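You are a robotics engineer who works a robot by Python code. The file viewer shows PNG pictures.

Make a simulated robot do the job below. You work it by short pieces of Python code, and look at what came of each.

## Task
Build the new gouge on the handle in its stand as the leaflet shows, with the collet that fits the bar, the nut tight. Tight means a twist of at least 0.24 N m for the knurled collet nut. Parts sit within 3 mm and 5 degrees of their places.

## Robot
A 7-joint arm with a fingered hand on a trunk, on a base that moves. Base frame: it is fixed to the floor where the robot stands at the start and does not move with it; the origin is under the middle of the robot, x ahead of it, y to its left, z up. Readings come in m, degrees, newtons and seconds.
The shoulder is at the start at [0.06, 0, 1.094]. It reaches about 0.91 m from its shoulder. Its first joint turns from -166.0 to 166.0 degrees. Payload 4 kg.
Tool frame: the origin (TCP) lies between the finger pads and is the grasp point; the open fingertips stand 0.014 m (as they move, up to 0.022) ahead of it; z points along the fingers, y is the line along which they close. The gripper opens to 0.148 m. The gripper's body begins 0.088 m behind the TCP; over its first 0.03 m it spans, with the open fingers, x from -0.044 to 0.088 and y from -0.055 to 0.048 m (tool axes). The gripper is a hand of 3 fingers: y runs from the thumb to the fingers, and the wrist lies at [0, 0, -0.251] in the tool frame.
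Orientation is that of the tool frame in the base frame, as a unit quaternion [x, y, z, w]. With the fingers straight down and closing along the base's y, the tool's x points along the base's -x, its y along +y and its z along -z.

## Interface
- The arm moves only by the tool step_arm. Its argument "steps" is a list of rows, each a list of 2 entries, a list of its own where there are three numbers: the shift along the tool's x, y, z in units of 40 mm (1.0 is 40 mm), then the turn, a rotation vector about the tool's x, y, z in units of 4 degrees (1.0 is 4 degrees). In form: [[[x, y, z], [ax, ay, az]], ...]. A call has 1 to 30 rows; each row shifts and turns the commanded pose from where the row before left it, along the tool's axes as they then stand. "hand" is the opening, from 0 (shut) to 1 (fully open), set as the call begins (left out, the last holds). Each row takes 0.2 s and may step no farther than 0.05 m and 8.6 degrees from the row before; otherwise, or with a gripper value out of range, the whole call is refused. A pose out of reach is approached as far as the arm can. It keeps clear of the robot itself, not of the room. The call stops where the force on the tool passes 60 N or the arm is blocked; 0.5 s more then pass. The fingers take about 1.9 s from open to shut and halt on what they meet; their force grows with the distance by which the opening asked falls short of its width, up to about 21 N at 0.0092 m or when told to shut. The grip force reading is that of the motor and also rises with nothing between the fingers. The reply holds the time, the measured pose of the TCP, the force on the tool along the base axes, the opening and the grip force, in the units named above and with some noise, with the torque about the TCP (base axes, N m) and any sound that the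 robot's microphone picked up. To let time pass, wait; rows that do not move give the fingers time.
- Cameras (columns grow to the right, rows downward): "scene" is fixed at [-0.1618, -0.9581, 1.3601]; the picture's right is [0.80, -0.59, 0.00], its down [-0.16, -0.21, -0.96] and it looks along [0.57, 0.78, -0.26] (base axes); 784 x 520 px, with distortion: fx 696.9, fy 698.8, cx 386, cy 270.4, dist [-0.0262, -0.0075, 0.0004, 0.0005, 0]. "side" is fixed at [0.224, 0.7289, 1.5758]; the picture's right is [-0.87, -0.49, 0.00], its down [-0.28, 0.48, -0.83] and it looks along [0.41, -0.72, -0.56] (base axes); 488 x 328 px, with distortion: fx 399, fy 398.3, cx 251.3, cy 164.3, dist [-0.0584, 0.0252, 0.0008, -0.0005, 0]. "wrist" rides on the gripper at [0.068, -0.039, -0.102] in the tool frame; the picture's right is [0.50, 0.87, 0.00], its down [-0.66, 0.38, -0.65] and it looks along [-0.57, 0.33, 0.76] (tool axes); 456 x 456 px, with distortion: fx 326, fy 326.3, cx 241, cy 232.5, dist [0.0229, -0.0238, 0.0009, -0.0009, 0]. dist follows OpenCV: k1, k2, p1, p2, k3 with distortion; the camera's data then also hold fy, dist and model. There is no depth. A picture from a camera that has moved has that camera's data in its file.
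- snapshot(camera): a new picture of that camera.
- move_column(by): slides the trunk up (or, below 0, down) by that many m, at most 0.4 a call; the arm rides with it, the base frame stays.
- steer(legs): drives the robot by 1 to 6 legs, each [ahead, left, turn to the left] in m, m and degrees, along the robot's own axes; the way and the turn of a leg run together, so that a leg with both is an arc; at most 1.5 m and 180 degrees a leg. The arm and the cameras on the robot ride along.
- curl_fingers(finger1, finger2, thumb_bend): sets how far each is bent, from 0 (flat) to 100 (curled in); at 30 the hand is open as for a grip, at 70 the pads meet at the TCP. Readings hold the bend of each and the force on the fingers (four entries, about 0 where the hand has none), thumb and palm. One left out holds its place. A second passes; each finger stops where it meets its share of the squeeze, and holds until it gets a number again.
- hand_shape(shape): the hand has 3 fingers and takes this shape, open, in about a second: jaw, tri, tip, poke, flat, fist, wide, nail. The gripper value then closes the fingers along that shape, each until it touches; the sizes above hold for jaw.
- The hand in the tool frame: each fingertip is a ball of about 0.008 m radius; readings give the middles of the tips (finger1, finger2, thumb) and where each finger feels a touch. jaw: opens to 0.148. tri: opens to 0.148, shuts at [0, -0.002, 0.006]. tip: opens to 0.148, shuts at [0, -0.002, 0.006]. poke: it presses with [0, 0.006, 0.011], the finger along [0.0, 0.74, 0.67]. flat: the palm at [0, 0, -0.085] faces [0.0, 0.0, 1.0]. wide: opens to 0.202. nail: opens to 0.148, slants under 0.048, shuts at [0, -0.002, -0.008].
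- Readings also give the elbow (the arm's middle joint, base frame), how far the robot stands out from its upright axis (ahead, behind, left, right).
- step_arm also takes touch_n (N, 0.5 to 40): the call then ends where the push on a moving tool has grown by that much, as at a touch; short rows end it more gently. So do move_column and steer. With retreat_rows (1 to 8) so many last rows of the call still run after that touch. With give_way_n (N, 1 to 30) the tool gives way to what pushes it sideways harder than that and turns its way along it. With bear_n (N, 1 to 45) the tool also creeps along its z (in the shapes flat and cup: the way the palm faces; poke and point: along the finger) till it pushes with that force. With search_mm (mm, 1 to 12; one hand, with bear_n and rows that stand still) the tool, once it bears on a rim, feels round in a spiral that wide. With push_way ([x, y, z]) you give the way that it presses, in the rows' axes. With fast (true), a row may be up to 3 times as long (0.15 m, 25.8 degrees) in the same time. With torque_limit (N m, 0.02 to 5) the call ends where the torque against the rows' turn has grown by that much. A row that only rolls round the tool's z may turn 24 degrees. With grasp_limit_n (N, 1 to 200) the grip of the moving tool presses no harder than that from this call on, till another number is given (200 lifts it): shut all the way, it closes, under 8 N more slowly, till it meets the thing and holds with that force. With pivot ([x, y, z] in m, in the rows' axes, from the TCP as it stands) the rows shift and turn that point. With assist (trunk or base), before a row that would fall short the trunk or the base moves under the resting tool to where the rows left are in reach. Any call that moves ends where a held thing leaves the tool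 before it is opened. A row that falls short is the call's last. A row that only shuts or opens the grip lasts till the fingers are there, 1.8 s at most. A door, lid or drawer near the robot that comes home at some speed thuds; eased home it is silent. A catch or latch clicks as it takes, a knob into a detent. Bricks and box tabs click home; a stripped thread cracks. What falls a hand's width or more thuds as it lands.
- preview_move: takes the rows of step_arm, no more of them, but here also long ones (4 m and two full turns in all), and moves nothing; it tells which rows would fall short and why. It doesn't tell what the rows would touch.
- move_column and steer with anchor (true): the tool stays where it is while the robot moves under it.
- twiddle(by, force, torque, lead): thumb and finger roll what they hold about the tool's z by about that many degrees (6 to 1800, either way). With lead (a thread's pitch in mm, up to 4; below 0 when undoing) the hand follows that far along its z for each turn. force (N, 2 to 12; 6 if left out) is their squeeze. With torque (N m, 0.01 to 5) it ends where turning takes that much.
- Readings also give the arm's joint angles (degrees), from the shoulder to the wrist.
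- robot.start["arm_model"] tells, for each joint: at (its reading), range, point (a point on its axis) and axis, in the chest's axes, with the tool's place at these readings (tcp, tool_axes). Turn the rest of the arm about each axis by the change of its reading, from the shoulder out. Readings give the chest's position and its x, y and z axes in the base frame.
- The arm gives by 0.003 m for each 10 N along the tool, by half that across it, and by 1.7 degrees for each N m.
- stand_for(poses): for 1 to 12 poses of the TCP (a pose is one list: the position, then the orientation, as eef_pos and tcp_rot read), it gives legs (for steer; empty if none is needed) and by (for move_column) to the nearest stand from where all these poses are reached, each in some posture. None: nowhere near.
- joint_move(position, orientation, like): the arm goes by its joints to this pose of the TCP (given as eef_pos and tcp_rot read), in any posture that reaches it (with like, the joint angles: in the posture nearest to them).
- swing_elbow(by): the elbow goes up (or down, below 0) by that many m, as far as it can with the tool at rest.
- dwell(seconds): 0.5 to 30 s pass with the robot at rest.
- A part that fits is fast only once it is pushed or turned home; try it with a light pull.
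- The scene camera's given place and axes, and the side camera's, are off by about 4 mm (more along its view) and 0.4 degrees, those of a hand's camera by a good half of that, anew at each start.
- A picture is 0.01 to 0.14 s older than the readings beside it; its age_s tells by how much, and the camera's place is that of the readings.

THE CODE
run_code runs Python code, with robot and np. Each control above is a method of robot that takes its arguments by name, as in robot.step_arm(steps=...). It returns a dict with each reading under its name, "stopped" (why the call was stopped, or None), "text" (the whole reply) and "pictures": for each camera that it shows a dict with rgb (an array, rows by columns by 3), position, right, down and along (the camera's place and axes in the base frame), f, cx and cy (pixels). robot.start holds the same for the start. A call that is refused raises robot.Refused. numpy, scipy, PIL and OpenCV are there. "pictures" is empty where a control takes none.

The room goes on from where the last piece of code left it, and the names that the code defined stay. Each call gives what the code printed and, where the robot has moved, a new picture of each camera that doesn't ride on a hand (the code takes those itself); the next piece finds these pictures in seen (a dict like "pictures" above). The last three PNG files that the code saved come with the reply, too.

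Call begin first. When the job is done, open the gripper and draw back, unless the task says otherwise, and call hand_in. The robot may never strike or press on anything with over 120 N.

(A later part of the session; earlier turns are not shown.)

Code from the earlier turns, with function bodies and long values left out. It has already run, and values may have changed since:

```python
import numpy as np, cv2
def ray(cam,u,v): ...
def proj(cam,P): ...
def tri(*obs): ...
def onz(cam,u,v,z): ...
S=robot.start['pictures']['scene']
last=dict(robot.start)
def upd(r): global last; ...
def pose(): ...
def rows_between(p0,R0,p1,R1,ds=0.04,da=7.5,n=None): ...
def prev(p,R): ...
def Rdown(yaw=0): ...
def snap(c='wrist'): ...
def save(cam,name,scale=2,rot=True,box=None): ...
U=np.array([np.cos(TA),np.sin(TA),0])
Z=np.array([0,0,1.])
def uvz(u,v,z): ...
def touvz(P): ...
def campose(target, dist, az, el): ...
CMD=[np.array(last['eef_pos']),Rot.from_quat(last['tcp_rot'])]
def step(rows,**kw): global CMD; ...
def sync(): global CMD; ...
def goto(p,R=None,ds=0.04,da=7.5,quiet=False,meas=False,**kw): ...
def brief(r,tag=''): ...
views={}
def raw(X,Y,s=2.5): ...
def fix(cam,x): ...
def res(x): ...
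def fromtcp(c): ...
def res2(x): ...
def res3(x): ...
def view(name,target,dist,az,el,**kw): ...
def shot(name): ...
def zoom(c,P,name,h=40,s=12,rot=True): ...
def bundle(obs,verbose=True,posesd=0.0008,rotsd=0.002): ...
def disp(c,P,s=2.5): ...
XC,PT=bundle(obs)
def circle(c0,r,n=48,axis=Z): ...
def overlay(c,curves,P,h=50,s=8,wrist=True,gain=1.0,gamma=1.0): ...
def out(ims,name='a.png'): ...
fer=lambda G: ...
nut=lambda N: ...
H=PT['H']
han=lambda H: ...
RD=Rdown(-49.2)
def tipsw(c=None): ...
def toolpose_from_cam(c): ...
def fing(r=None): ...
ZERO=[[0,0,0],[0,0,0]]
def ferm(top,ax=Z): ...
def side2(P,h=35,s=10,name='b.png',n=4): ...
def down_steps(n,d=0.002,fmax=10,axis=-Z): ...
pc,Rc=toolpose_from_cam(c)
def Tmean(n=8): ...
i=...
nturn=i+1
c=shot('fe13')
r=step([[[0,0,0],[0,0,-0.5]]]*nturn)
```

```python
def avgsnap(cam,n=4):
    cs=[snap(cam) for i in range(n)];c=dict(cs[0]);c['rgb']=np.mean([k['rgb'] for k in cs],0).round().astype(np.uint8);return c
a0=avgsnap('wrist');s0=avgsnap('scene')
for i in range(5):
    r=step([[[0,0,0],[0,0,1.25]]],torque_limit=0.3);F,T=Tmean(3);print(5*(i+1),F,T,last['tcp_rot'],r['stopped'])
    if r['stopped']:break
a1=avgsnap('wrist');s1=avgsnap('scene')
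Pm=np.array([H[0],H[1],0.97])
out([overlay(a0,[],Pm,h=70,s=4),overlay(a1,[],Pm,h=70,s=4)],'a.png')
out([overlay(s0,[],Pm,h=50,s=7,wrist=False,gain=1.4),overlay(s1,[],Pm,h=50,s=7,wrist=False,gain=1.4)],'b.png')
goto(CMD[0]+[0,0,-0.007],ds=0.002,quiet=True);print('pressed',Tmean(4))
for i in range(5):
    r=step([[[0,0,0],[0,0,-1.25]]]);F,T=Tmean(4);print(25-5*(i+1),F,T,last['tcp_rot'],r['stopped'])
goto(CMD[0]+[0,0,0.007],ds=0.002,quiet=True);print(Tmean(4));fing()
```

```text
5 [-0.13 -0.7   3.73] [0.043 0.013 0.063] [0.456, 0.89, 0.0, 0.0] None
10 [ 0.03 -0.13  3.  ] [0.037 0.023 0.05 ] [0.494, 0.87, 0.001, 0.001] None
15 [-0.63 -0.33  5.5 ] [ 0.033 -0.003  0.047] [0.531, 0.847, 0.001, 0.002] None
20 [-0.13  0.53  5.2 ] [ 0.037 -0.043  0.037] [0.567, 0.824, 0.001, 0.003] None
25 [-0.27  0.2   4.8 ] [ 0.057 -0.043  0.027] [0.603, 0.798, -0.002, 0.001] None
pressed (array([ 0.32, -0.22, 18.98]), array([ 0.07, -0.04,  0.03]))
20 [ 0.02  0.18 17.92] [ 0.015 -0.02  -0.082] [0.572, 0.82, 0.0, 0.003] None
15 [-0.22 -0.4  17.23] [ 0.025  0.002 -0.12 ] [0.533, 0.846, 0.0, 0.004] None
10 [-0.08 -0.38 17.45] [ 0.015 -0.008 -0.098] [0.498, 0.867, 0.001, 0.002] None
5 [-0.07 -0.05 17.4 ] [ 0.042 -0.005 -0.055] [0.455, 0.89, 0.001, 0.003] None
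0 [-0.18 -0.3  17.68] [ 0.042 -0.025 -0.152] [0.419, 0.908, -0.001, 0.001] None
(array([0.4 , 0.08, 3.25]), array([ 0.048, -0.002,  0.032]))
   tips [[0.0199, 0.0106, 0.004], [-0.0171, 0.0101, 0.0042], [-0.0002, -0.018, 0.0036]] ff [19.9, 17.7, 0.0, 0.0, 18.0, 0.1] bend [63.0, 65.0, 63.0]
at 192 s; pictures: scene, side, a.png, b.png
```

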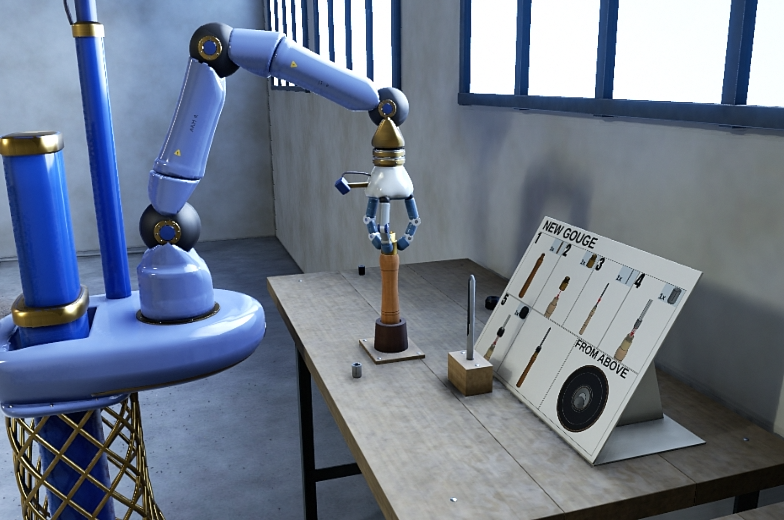

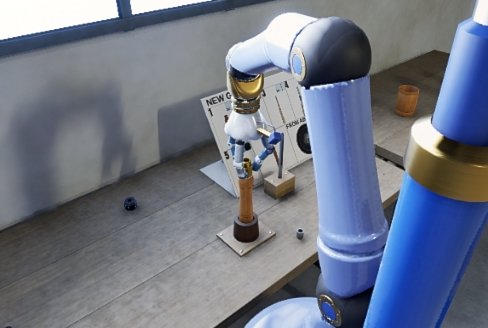

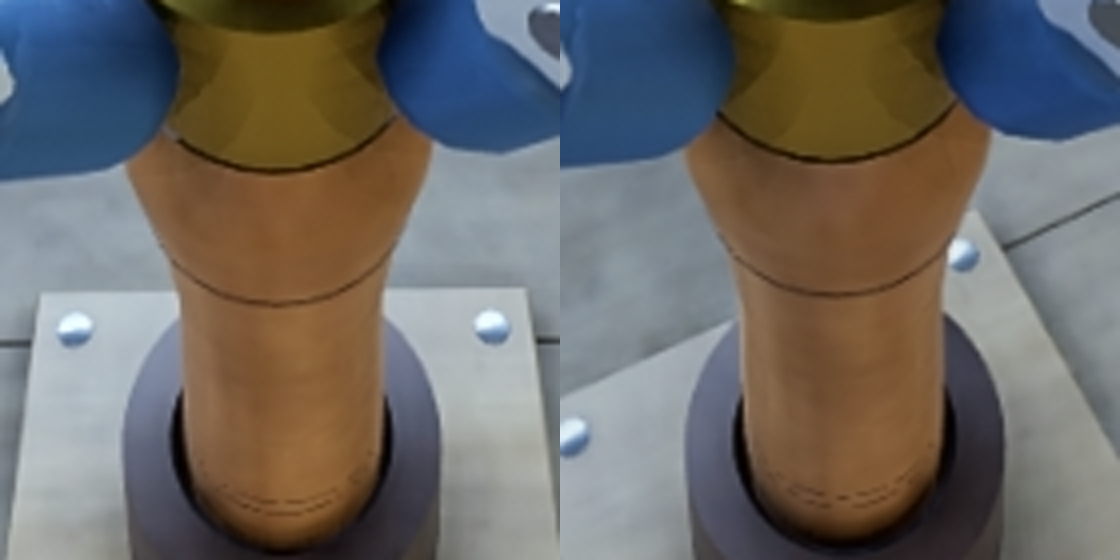

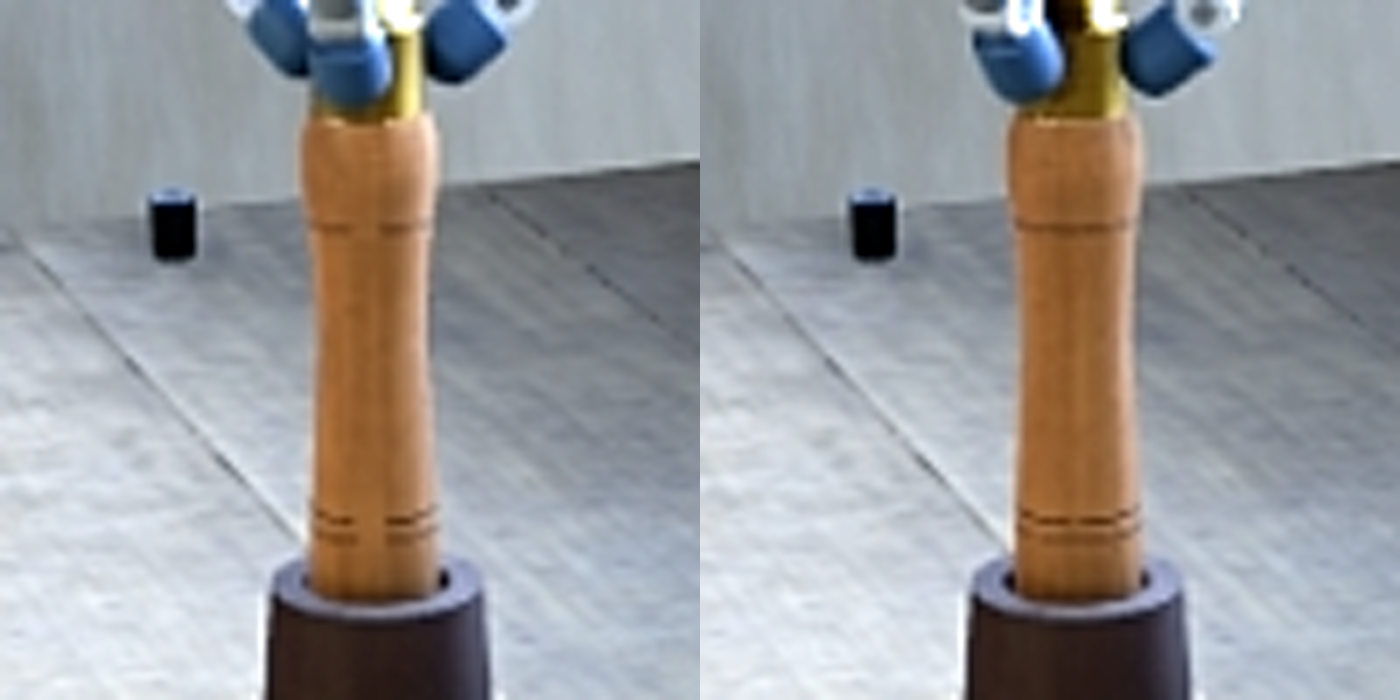

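```python
p_c=CMD[0].copy()
for i in range(10):
    goto(CMD[0]+U*0.002,quiet=True);r=step([ZERO]*3)
    print(2*(i+1),touvz(r['eef_pos']).round(4),touvz(r['mean force']).round(2),r['wrist_torque'],r['tcp_rot'])
    if abs(touvz(r['mean force'])[0])>4:break
s1=avgsnap('scene')
Pm=np.array([H[0],H[1],0.95])
out([overlay(s0,[],Pm,h=70,s=5,wrist=False,gain=1.4),overlay(s1,[],Pm,h=70,s=5,wrist=False,gain=1.4)],'b.png')
fing()
```

```text
2 [0.5494 0.2747 1.0567] [-0.78 -0.05  2.71] [0.05, 0.01, 0.01] [0.418, 0.908, -0.001, -0.003]
4 [0.5507 0.2738 1.0589] [-0.5   0.49  3.17] [0.05, 0.04, 0.03] [0.418, 0.908, -0.001, -0.003]
6 [0.5527 0.2739 1.0588] [-0.43  0.27  3.66] [0.04, 0.05, 0.02] [0.418, 0.908, -0.001, -0.003]
8 [0.5553 0.2728 1.0584] [-0.41  0.08  3.62] [0.07, 0.05, -0.01] [0.418, 0.908, -0.001, -0.003]
10 [0.5567 0.2749 1.0586] [-0.13 -0.02  3.59] [0.08, 0.03, 0.02] [0.418, 0.908, -0.001, -0.003]
12 [0.5587 0.2742 1.0592] [-1.06 -0.41  5.9 ] [0.04, 0.06, 0.02] [0.418, 0.908, -0.001, -0.003]
14 [0.5584 0.2726 1.0586] [-1.38  0.16  5.42] [0.07, 0.06, 0.03] [0.417, 0.909, -0.001, -0.003]
16 [0.5626 0.2734 1.0585] [-2.2  -0.18  5.89] [0.07, 0.12, 0.04] [0.416, 0.909, -0.002, -0.004]
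18 [0.5633 0.2742 1.0576] [-3.67 -0.09  5.72] [0.11, 0.16, 0.04] [0.416, 0.909, -0.001, -0.005]
20 [0.5636 0.2732 1.0574] [-5.89 -0.58  6.  ] [0.07, 0.14, 0.07] [0.416, 0.909, -0.001, -0.006]
   tips [[0.0185, 0.0109, 0.0036], [-0.0176, 0.0089, 0.0055], [0.0004, -0.0174, 0.0038]] ff [22.9, 16.4, 0.0, 0.0, 19.0, 0.0] bend [63.0, 64.0, 63.0]
at 204 s; pictures: scene, side, b.png
```

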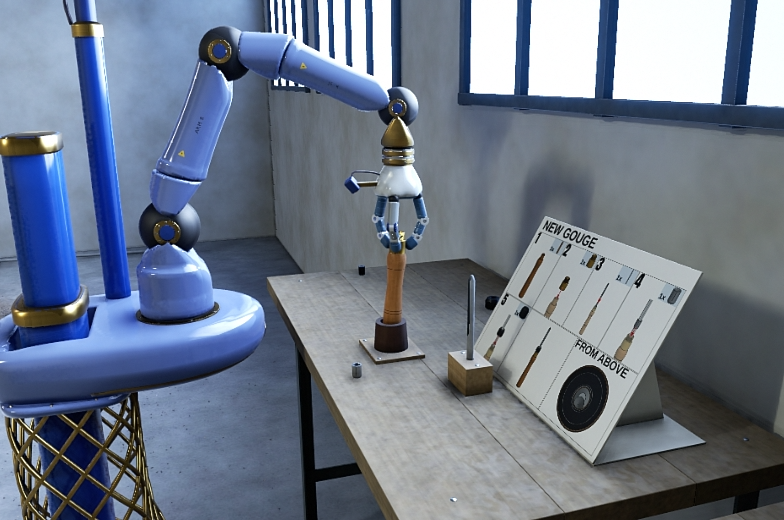

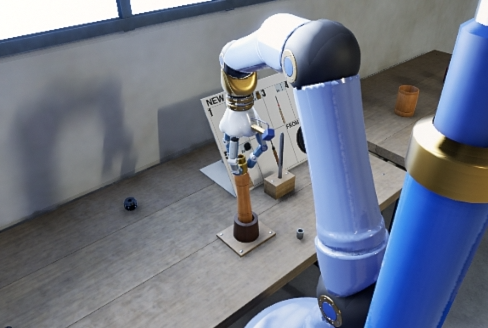

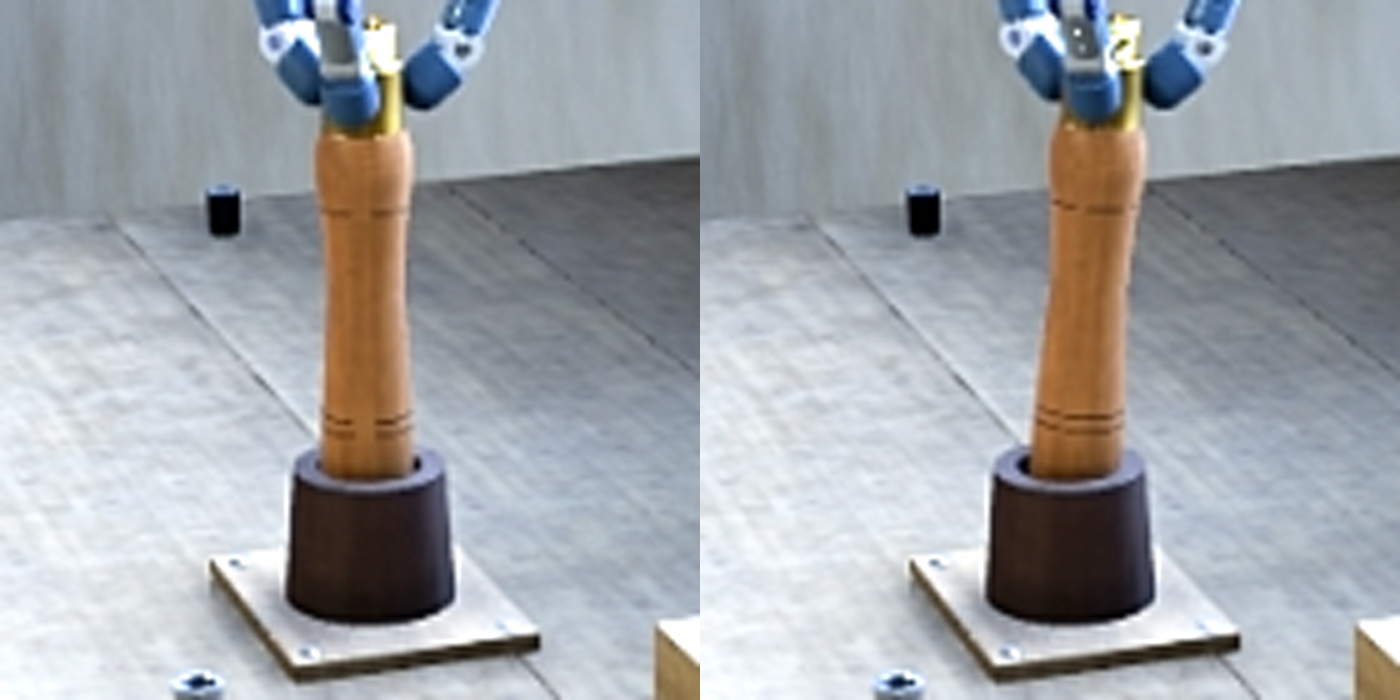

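```python
nt=0
for i in range(8):
    r=step([[[0,0,0],[0,0,0.5]]]);nt+=1;F,T=Tmean(4);print(2*(i+1),touvz(F).round(2),T,last['tcp_rot'],r['stopped'],touvz(last['eef_pos']).round(4))
    if abs(T[2])>0.4:break
fing()
r=step([[[0,0,0],[0,0,-0.5]]]*nt);print(Tmean(4))
goto(p_c,ds=0.002);print(Tmean(4));fing()
s1=avgsnap('scene')
out([overlay(S,[],Pm,h=70,s=5,wrist=False,gain=1.4),overlay(s1,[],Pm,h=70,s=5,wrist=False,gain=1.4)],'b.png')
```

```text
2 [-7.15 -0.16  6.2 ] [0.065 0.158 0.13 ] [0.43, 0.903, 0.0, -0.004] None [0.5642 0.2736 1.0583]
4 [-7.5  -0.73  6.08] [0.078 0.16  0.232] [0.444, 0.896, -0.001, -0.002] None [0.5643 0.2733 1.0583]
6 [-6.26 -1.02  5.52] [0.088 0.145 0.23 ] [0.461, 0.887, 0.0, -0.005] None [0.5638 0.2727 1.0579]
8 [-7.34 -0.86  6.15] [0.073 0.138 0.162] [0.475, 0.88, -0.002, -0.004] None [0.5646 0.2741 1.0581]
10 [-6.26  0.2   5.68] [0.08  0.11  0.178] [0.493, 0.87, 0.0, -0.004] None [0.5632 0.2723 1.0584]
12 [-7.52  0.26  4.4 ] [0.078 0.12  0.14 ] [0.507, 0.862, -0.001, -0.003] None [0.5635 0.2723 1.0587]
14 [-7.67  0.08  3.5 ] [0.035 0.13  0.16 ] [0.522, 0.853, -0.001, -0.006] None [0.5635 0.2728 1.0587]
16 [-8.17  1.34  3.55] [0.075 0.09  0.148] [0.535, 0.845, -0.002, -0.004] None [0.5627 0.2739 1.0597]
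   tips [[0.0187, 0.0122, 0.004], [-0.0172, 0.0071, 0.0035], [0.0001, -0.018, 0.0042]] ff [21.7, 15.5, 0.1, 0.0, 17.3, 0.1] bend [63.0, 65.0, 63.0]
(array([-6.57,  1.72,  4.12]), array([ 0.015,  0.092, -0.26 ]))
goto t 238.9 pos [0.6082, 0.077, 1.0579] F [-0.1, 0.9, 3.0] T [-0.05, -0.1, 0.02] open 0.0284 grip 20.6 stopped: None
    touch : [[0.0136, 0.0101, 0.0044], [-0.0137, 0.0071, 0.0052], [-0.0006, -0.0143, 0.0059]]
    err mm [ 0.2 -1.5  1.9] rot [-0.14 -0.31 -0.09] q [7.1, 12.9, -12.7, 102.8, 3.0, 64.5, -80.8]
(array([ 0.73, -0.45,  3.68]), array([-0.023, -0.055,  0.008]))
   tips [[0.0174, 0.0112, 0.0042], [-0.0184, 0.009, 0.0031], [0.0003, -0.0193, 0.0038]] ff [18.3, 17.3, 0.0, 0.1, 20.9, 0.0] bend [64.0, 64.0, 63.0]
at 242 s; pictures: scene, side, b.png
```

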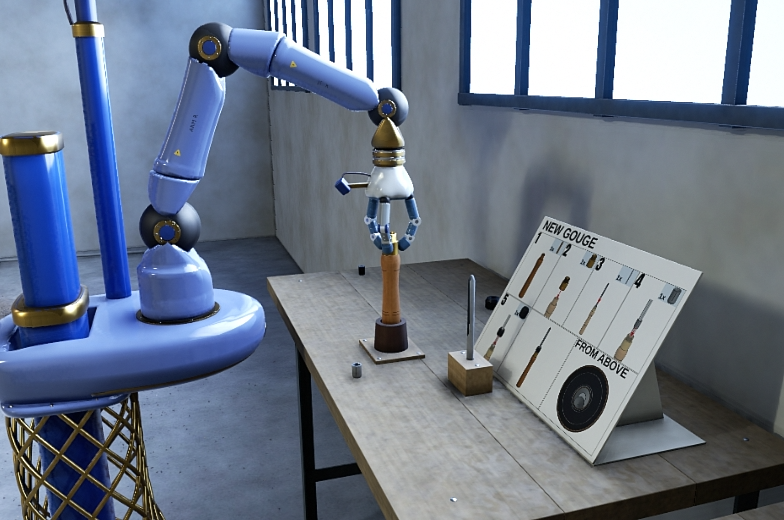

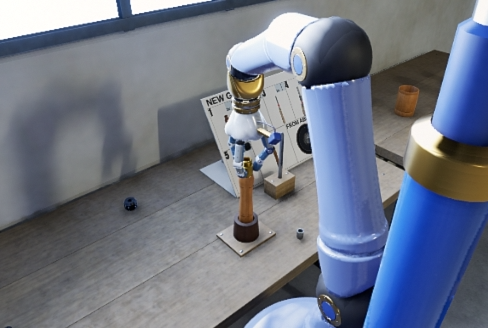

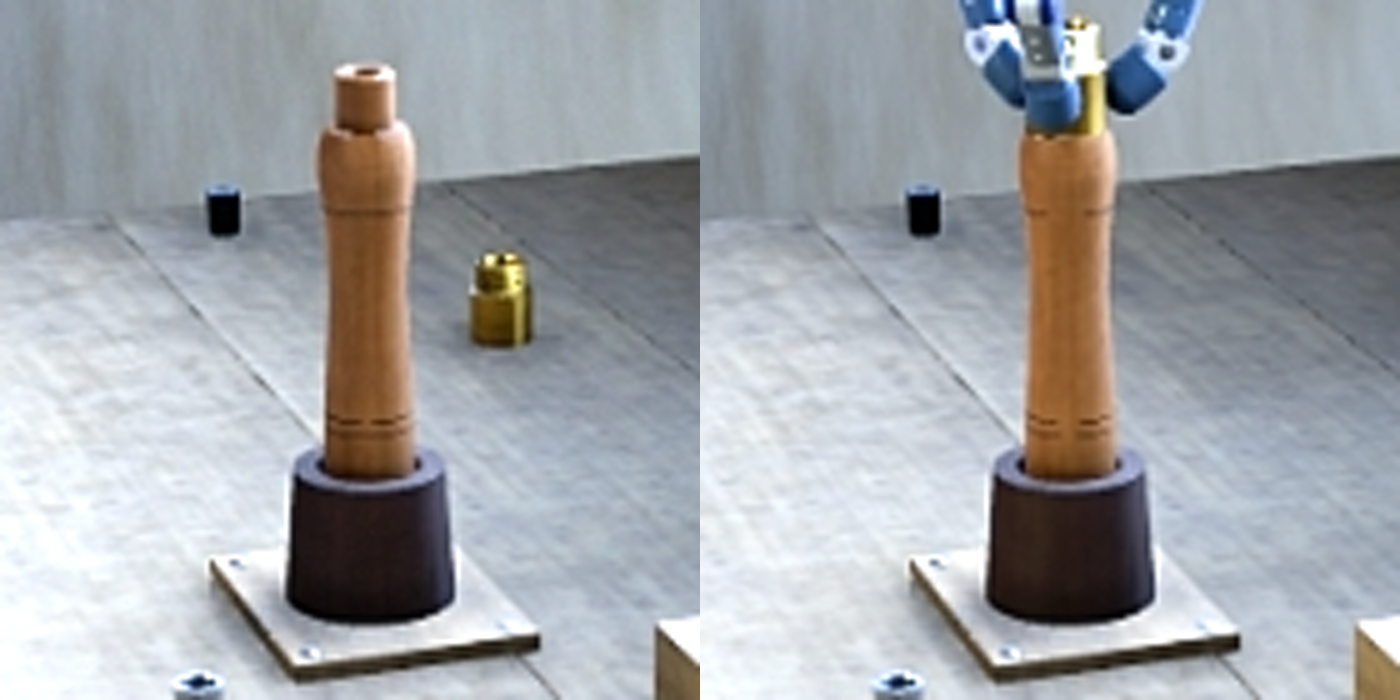

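```python
goto(CMD[0]+[0,0,0.002],quiet=True);print(Tmean(2))
r=step([ZERO],hand=0.42);r=step([ZERO]*2);brief(r)
goto(CMD[0]+[0,0,0.045],ds=0.015,quiet=True)
c=shot('f14')
FT=np.array([H[0],H[1],1.0765])
out([overlay(c,ferm(FT),H+Z*0.0,h=110,s=5)],'a.png')
goto(CMD[0]+[0,0,0.03],quiet=True,hand=1.0)
c=view('f15',FT,0.2,-75,50,quiet=True)
out([overlay(c,ferm(FT),H+Z*0.0,h=70,s=6)],'b.png')
s1=avgsnap('scene')
out([overlay(S,[],Pm,h=70,s=5,wrist=False,gain=1.4),overlay(s1,[],Pm,h=70,s=5,wrist=False,gain=1.4)],'c.png')
```

```text
(array([-0.1 ,  0.15, -0.3 ]), array([-0.02 , -0.045,  0.   ]))
 t 245.6 pos [0.6074, 0.0774, 1.0589] F [0.5, 0.0, -0.7] T [0.0, 0.02, -0.01] open 0.0619 grip 0.0 stopped: None
    mean force : [0.11, 0.41, 0.06]
at 250 s; pictures: scene, side, a.png, b.png, c.png
```

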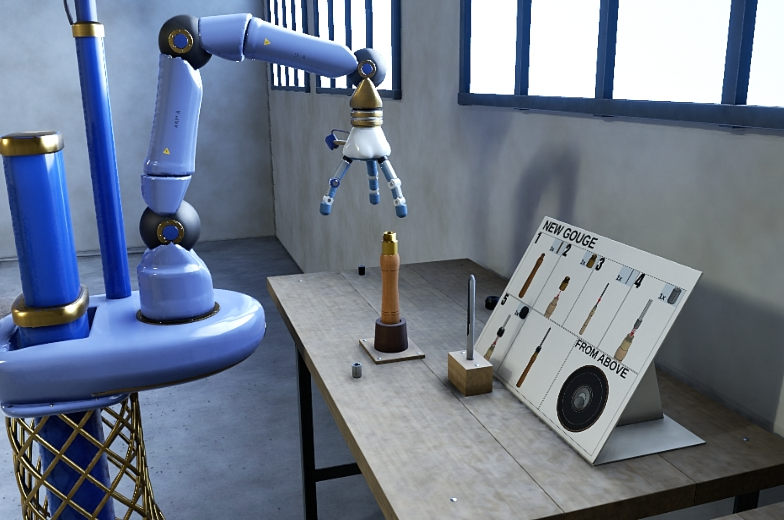

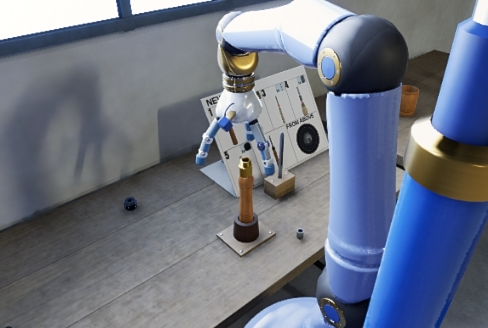

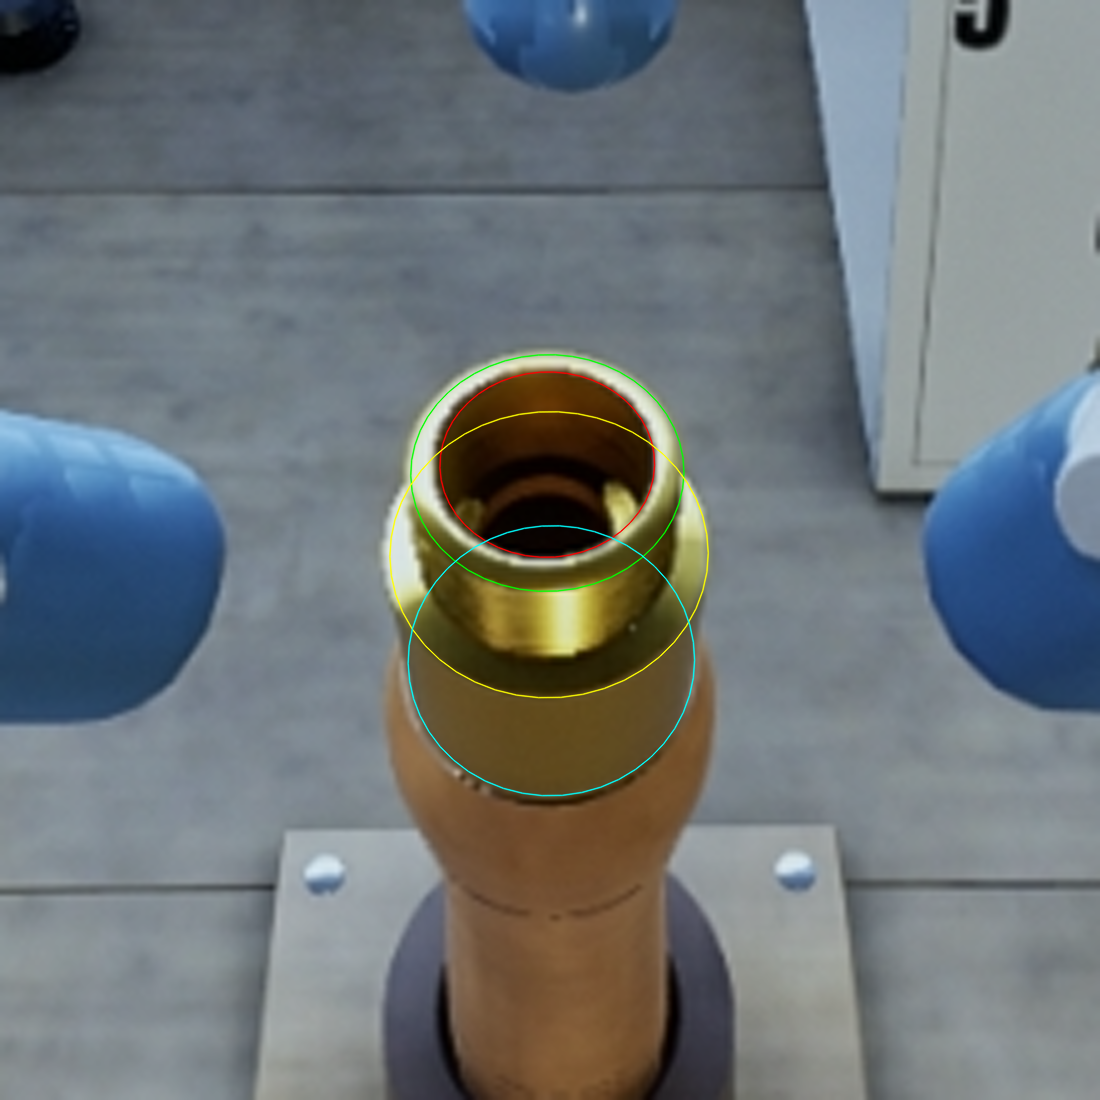

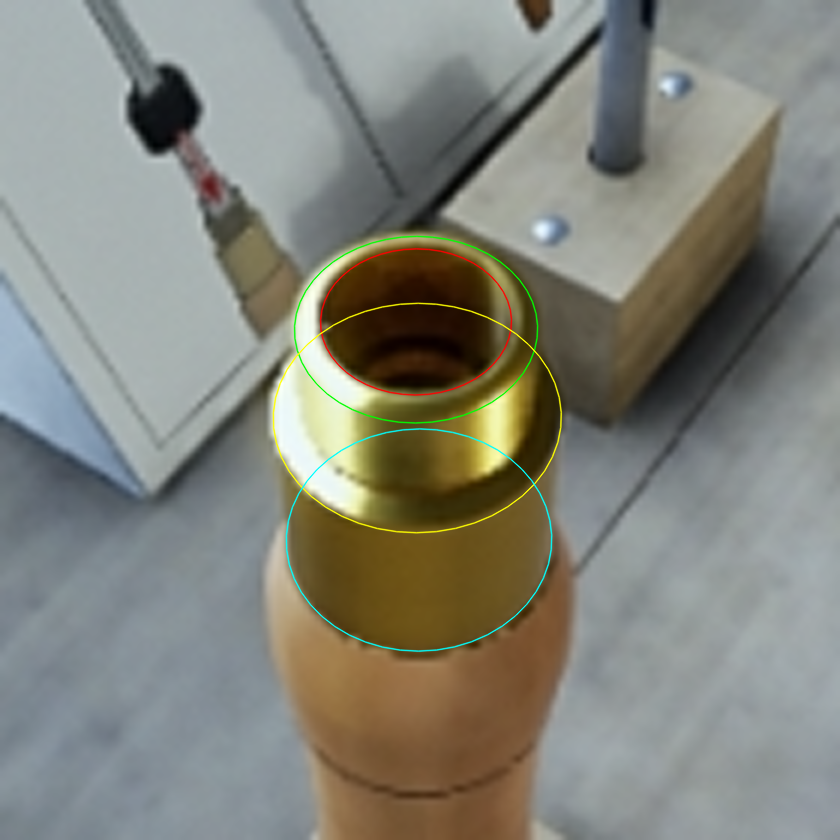

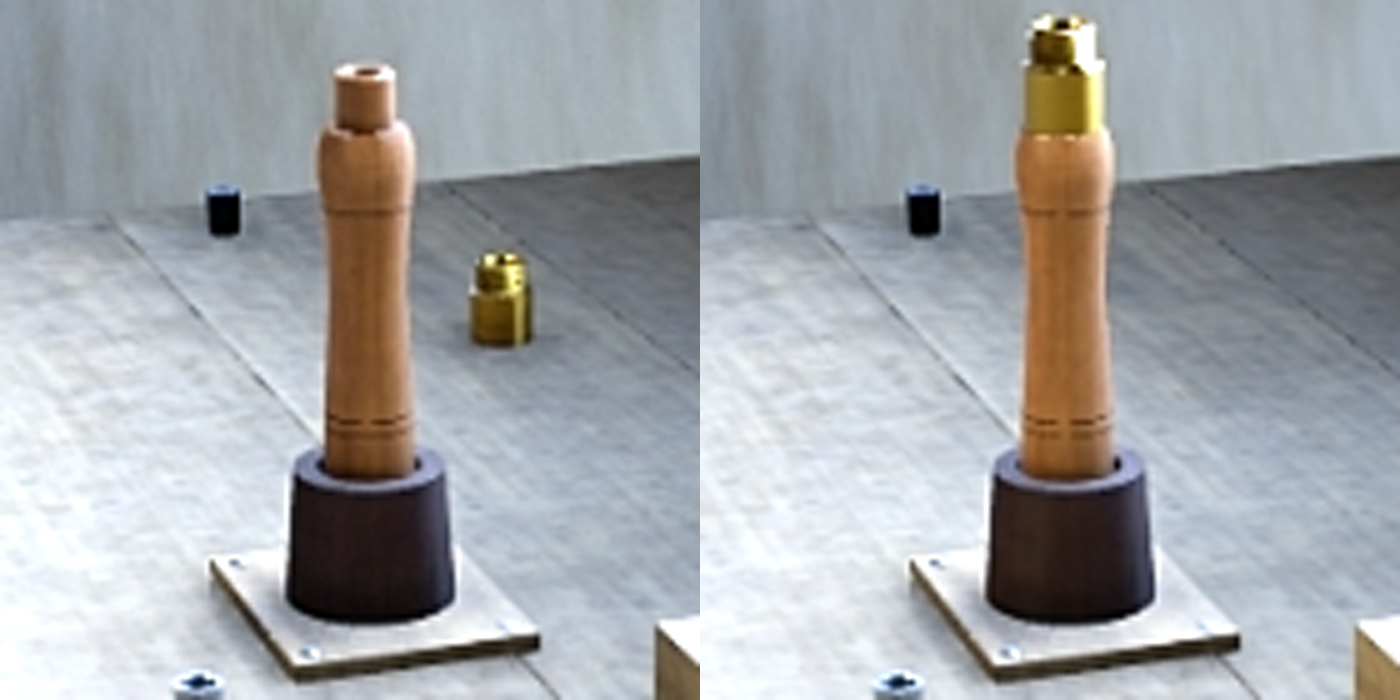

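```python
B0=(PT['E']+PT['F'])/2
goto(CMD[0]+[0,0,0.02],quiet=True)
p,R=campose([B0[0],B0[1],1.0],0.25,-75,50);goto(p+[0,0,0.07],R,quiet=True)
c1=view('b2',[B0[0],B0[1],1.01],0.24,-75,50)
c2=view('b3',[B0[0],B0[1],1.01],0.24,20,50)
def barm(P,zs,r=0.006,ax=Z):
    ax=np.array(ax);return [circle(np.array(P)+ax*(z-P[2])/ax[2],r,axis=ax) for z in zs]
out([overlay(c,barm(B0,[0.889,0.95,1.0,1.03,1.04]),[B0[0],B0[1],0.98],h=100,s=3) for c in(c1,c2,views['bar1'])],'a.png')
out([overlay(c,barm(B0,[1.0,1.03,1.04]),[B0[0],B0[1],1.025],h=35,s=8) for c in(c1,c2,views['bar1'])],'b.png')
```

```text
goto t 253.1 pos [0.5949, -0.0604, 1.0917] F [0.1, 0.3, 0.3] T [-0.03, 0.02, 0.0] open 0.1479 grip 0.1 stopped: None
    err mm [-1.7  0.5  0.9] rot [ 0.03 -0.04  0.06] q [18.9, 28.0, -19.1, 75.6, 9.2, 78.6, -42.2]
goto t 256.6 pos [0.5434, -0.1641, 1.0908] F [0.1, -0.7, 0.4] T [0.03, 0.01, 0.0] open 0.1479 grip 0.1 stopped: None
    err mm [-1.2 -1.7  0. ] rot [-0.11 -0.09  0.26] q [39.9, 38.1, -3.8, 57.7, 1.6, 84.1, -142.6]
at 257 s; pictures: scene, side, a.png, b.png
```

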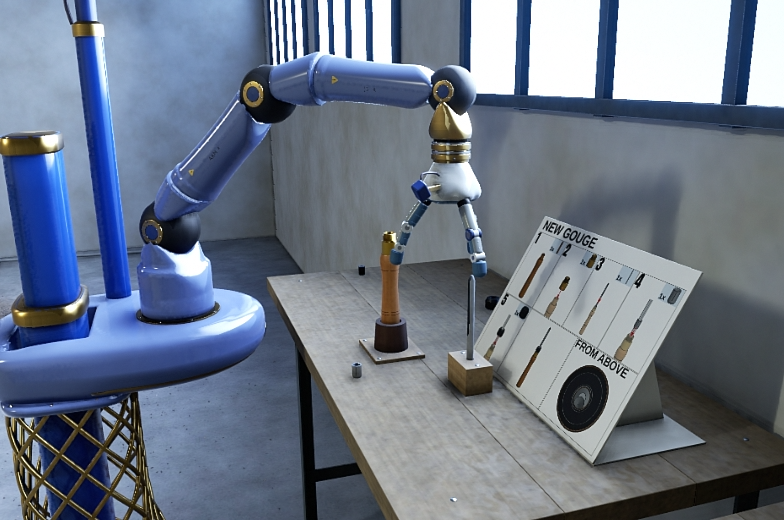

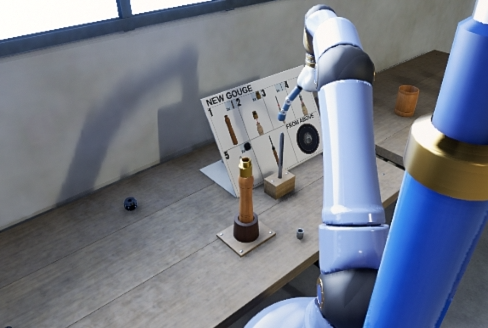

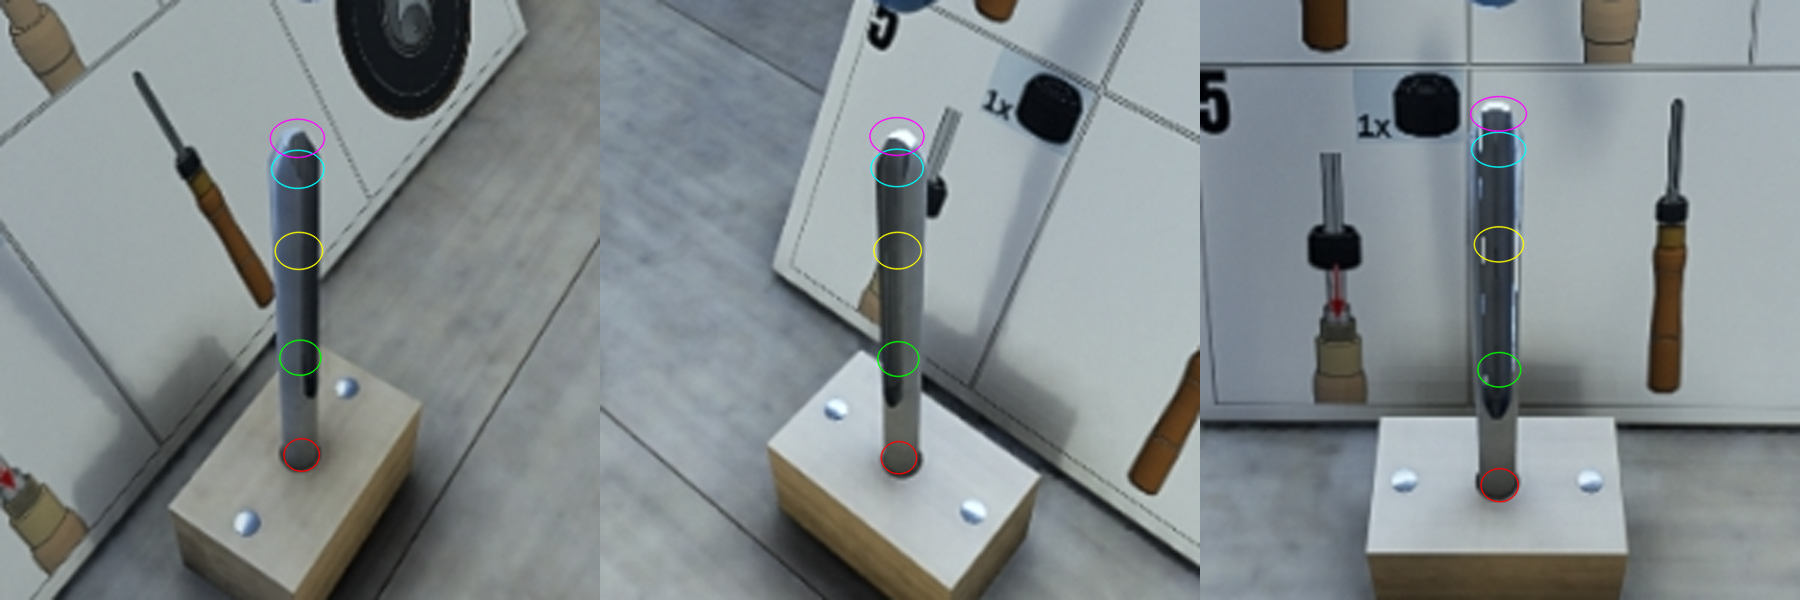

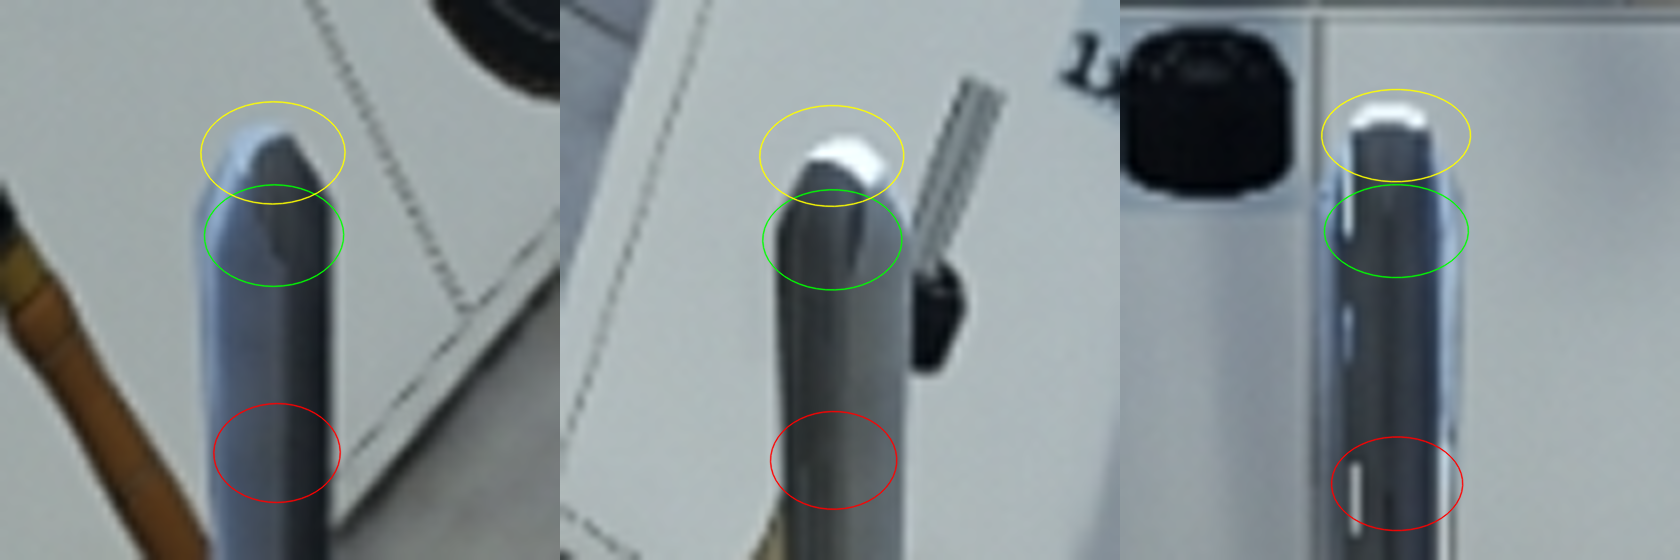

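```python
BX=np.array([0.6175,-0.135,0])
goto(BX+[0,0,1.11],RD,hand=0.33)
r=step([ZERO]*3)
goto(BX+[0,0,1.045],RD,ds=0.02,quiet=True)
c=shot('b4');pc,Rc=toolpose_from_cam(c);print(pc,last['eef_pos'])
goto(BX+[0,0,0.976],RD,ds=0.01,touch_n=3)
c=shot('b5');pc,Rc=toolpose_from_cam(c);print(pc,last['eef_pos']);fing()
out([overlay(c,barm(BX,[0.889,0.971,1.0,1.03])+[circle(t,0.008,axis=c['along']) for t in tipsw()],BX+[0,0,0.98],h=130,s=4)])
side2(BX+Z*1.0,h=45,s=8)
```

```text
goto t 258.7 pos [0.6152, -0.1368, 1.1096] F [-0.2, -0.6, 0.7] T [0.01, -0.03, -0.04] open 0.0639 grip 0.0 stopped: None
    err mm [-2.3 -1.8 -0.4] rot [-0.16  0.2  -0.24] q [30.5, 43.2, -9.5, 45.4, 6.2, 91.7, -97.2]
[ 0.61554168 -0.13859513  1.04442914] [0.6153, -0.1364, 1.0452]
goto t 264.6 pos [0.6149, -0.1369, 0.9754] F [0.4, -0.6, -0.3] T [-0.01, 0.01, -0.01] open 0.0496 grip 0.1 stopped: None
    err mm [-2.6 -1.9 -0.6] rot [0.04 0.36 0.02] q [29.9, 44.9, -8.3, 66.2, 6.0, 69.4, -98.0]
[ 0.61512474 -0.13668131  0.9736077 ] [0.6149, -0.1369, 0.9754]
   tips [[0.0279, 0.0161, 0.0064], [-0.0288, 0.016, 0.0061], [0.0004, -0.0315, 0.0064]] ff [0.0, 0.1, 0.0, 0.0, 0.0, 0.0] bend [57.0, 57.0, 57.0]
at 265 s; pictures: scene, side, a.png, b.png
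```

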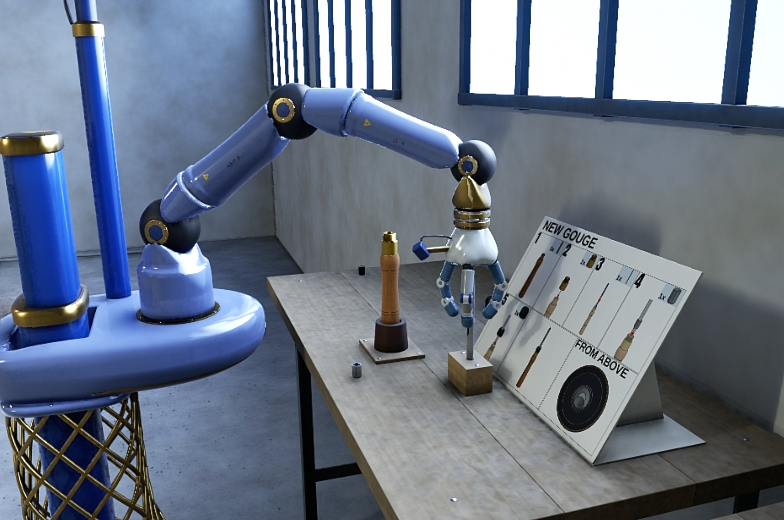

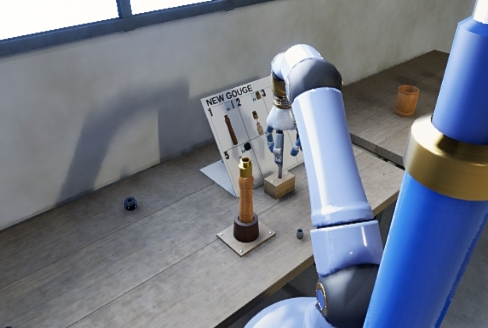

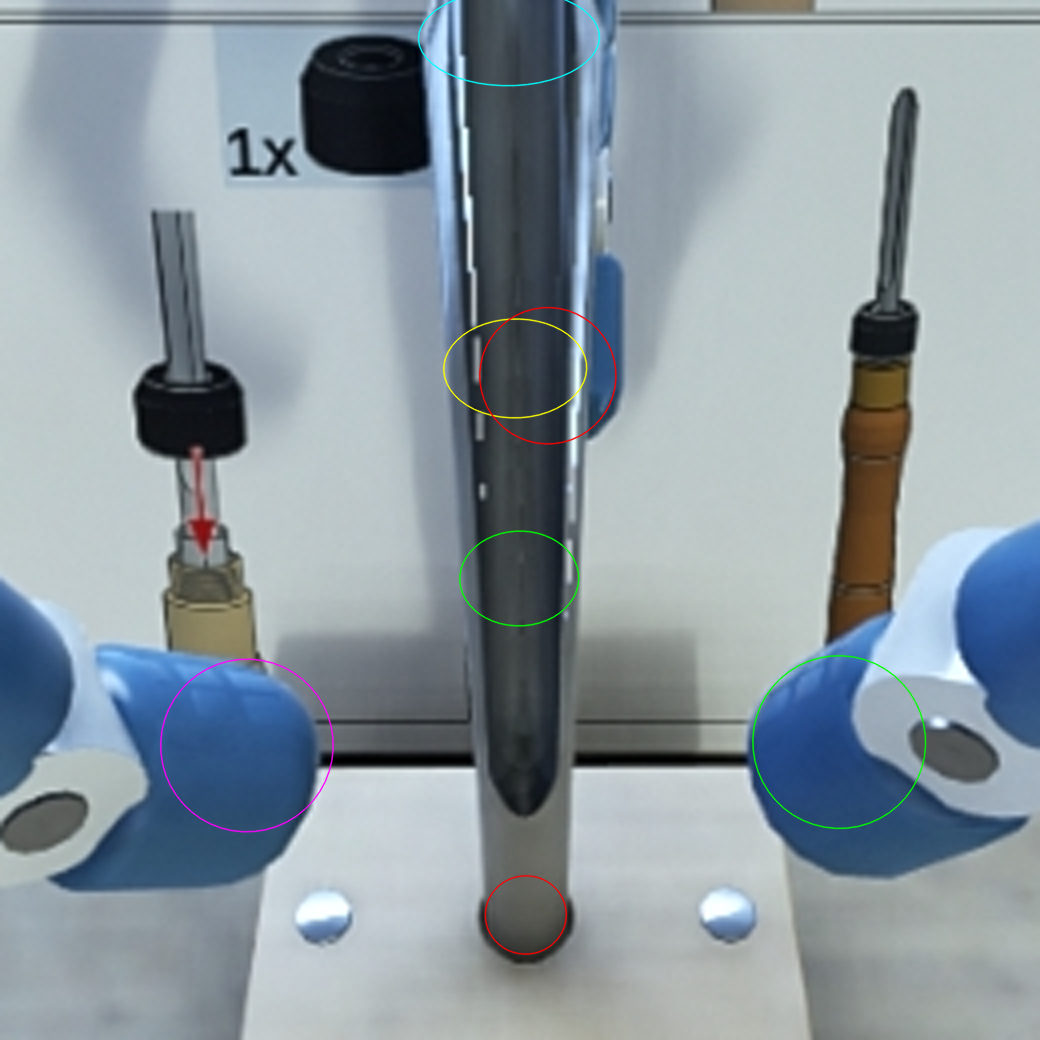

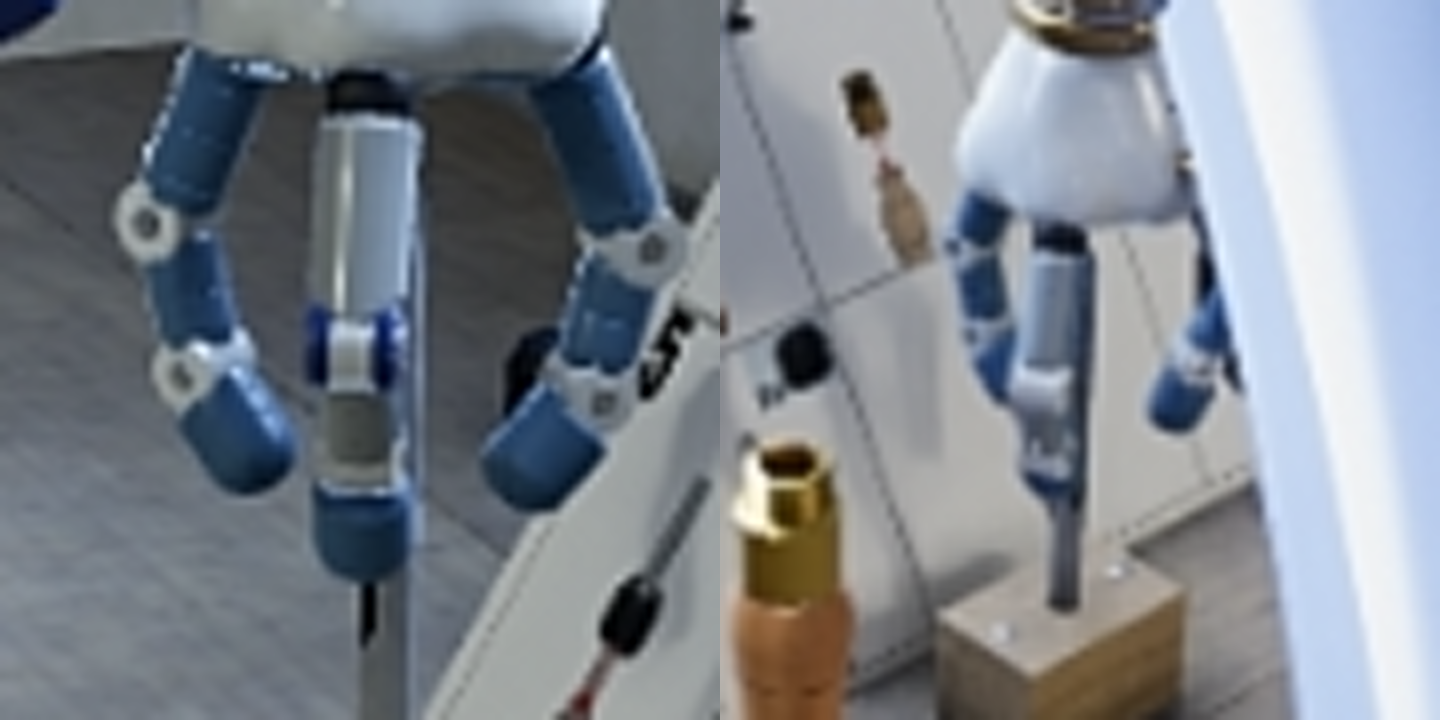

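```python
CMD[0]=CMD[0]+np.array([-0.0018,-0.0015,-0.0004])
goto(CMD[0]+[0.0012,0.001,0],quiet=True)
r=step([ZERO],hand=0.0,grasp_limit_n=12);r=step([ZERO]*3);brief(r);fing()
c=shot('b6');pc,Rc=toolpose_from_cam(c);print(pc,last['eef_pos'])
out([overlay(c,barm(BX,[0.889,0.971,1.0,1.03]),BX+[0,0,0.98],h=130,s=4)])
```

```text
t 269.1 pos [0.616, -0.1344, 0.9749] F [0.1, -0.1, 0.2] T [-0.01, 0.0, -0.03] open 0.0091 grip 10.6 stopped: None
    mean force : [0.13, 0.11, -0.03]
    touch : [[0.0038, 0.0028, 0.0044], [-0.0059, 0.0028, 0.0063], [-0.0005, -0.0061, 0.0048]]
   tips [[0.0085, 0.0052, 0.0053], [-0.01, 0.0056, 0.0055], [-0.0002, -0.0111, 0.0047]] ff [8.2, 9.3, 0.1, 0.1, 8.6, 0.0] bend [69.0, 68.0, 67.0]
[ 0.61652187 -0.13614679  0.97482173] [0.616, -0.1344, 0.9749]
at 270 s; pictures: scene, side, a.png
```

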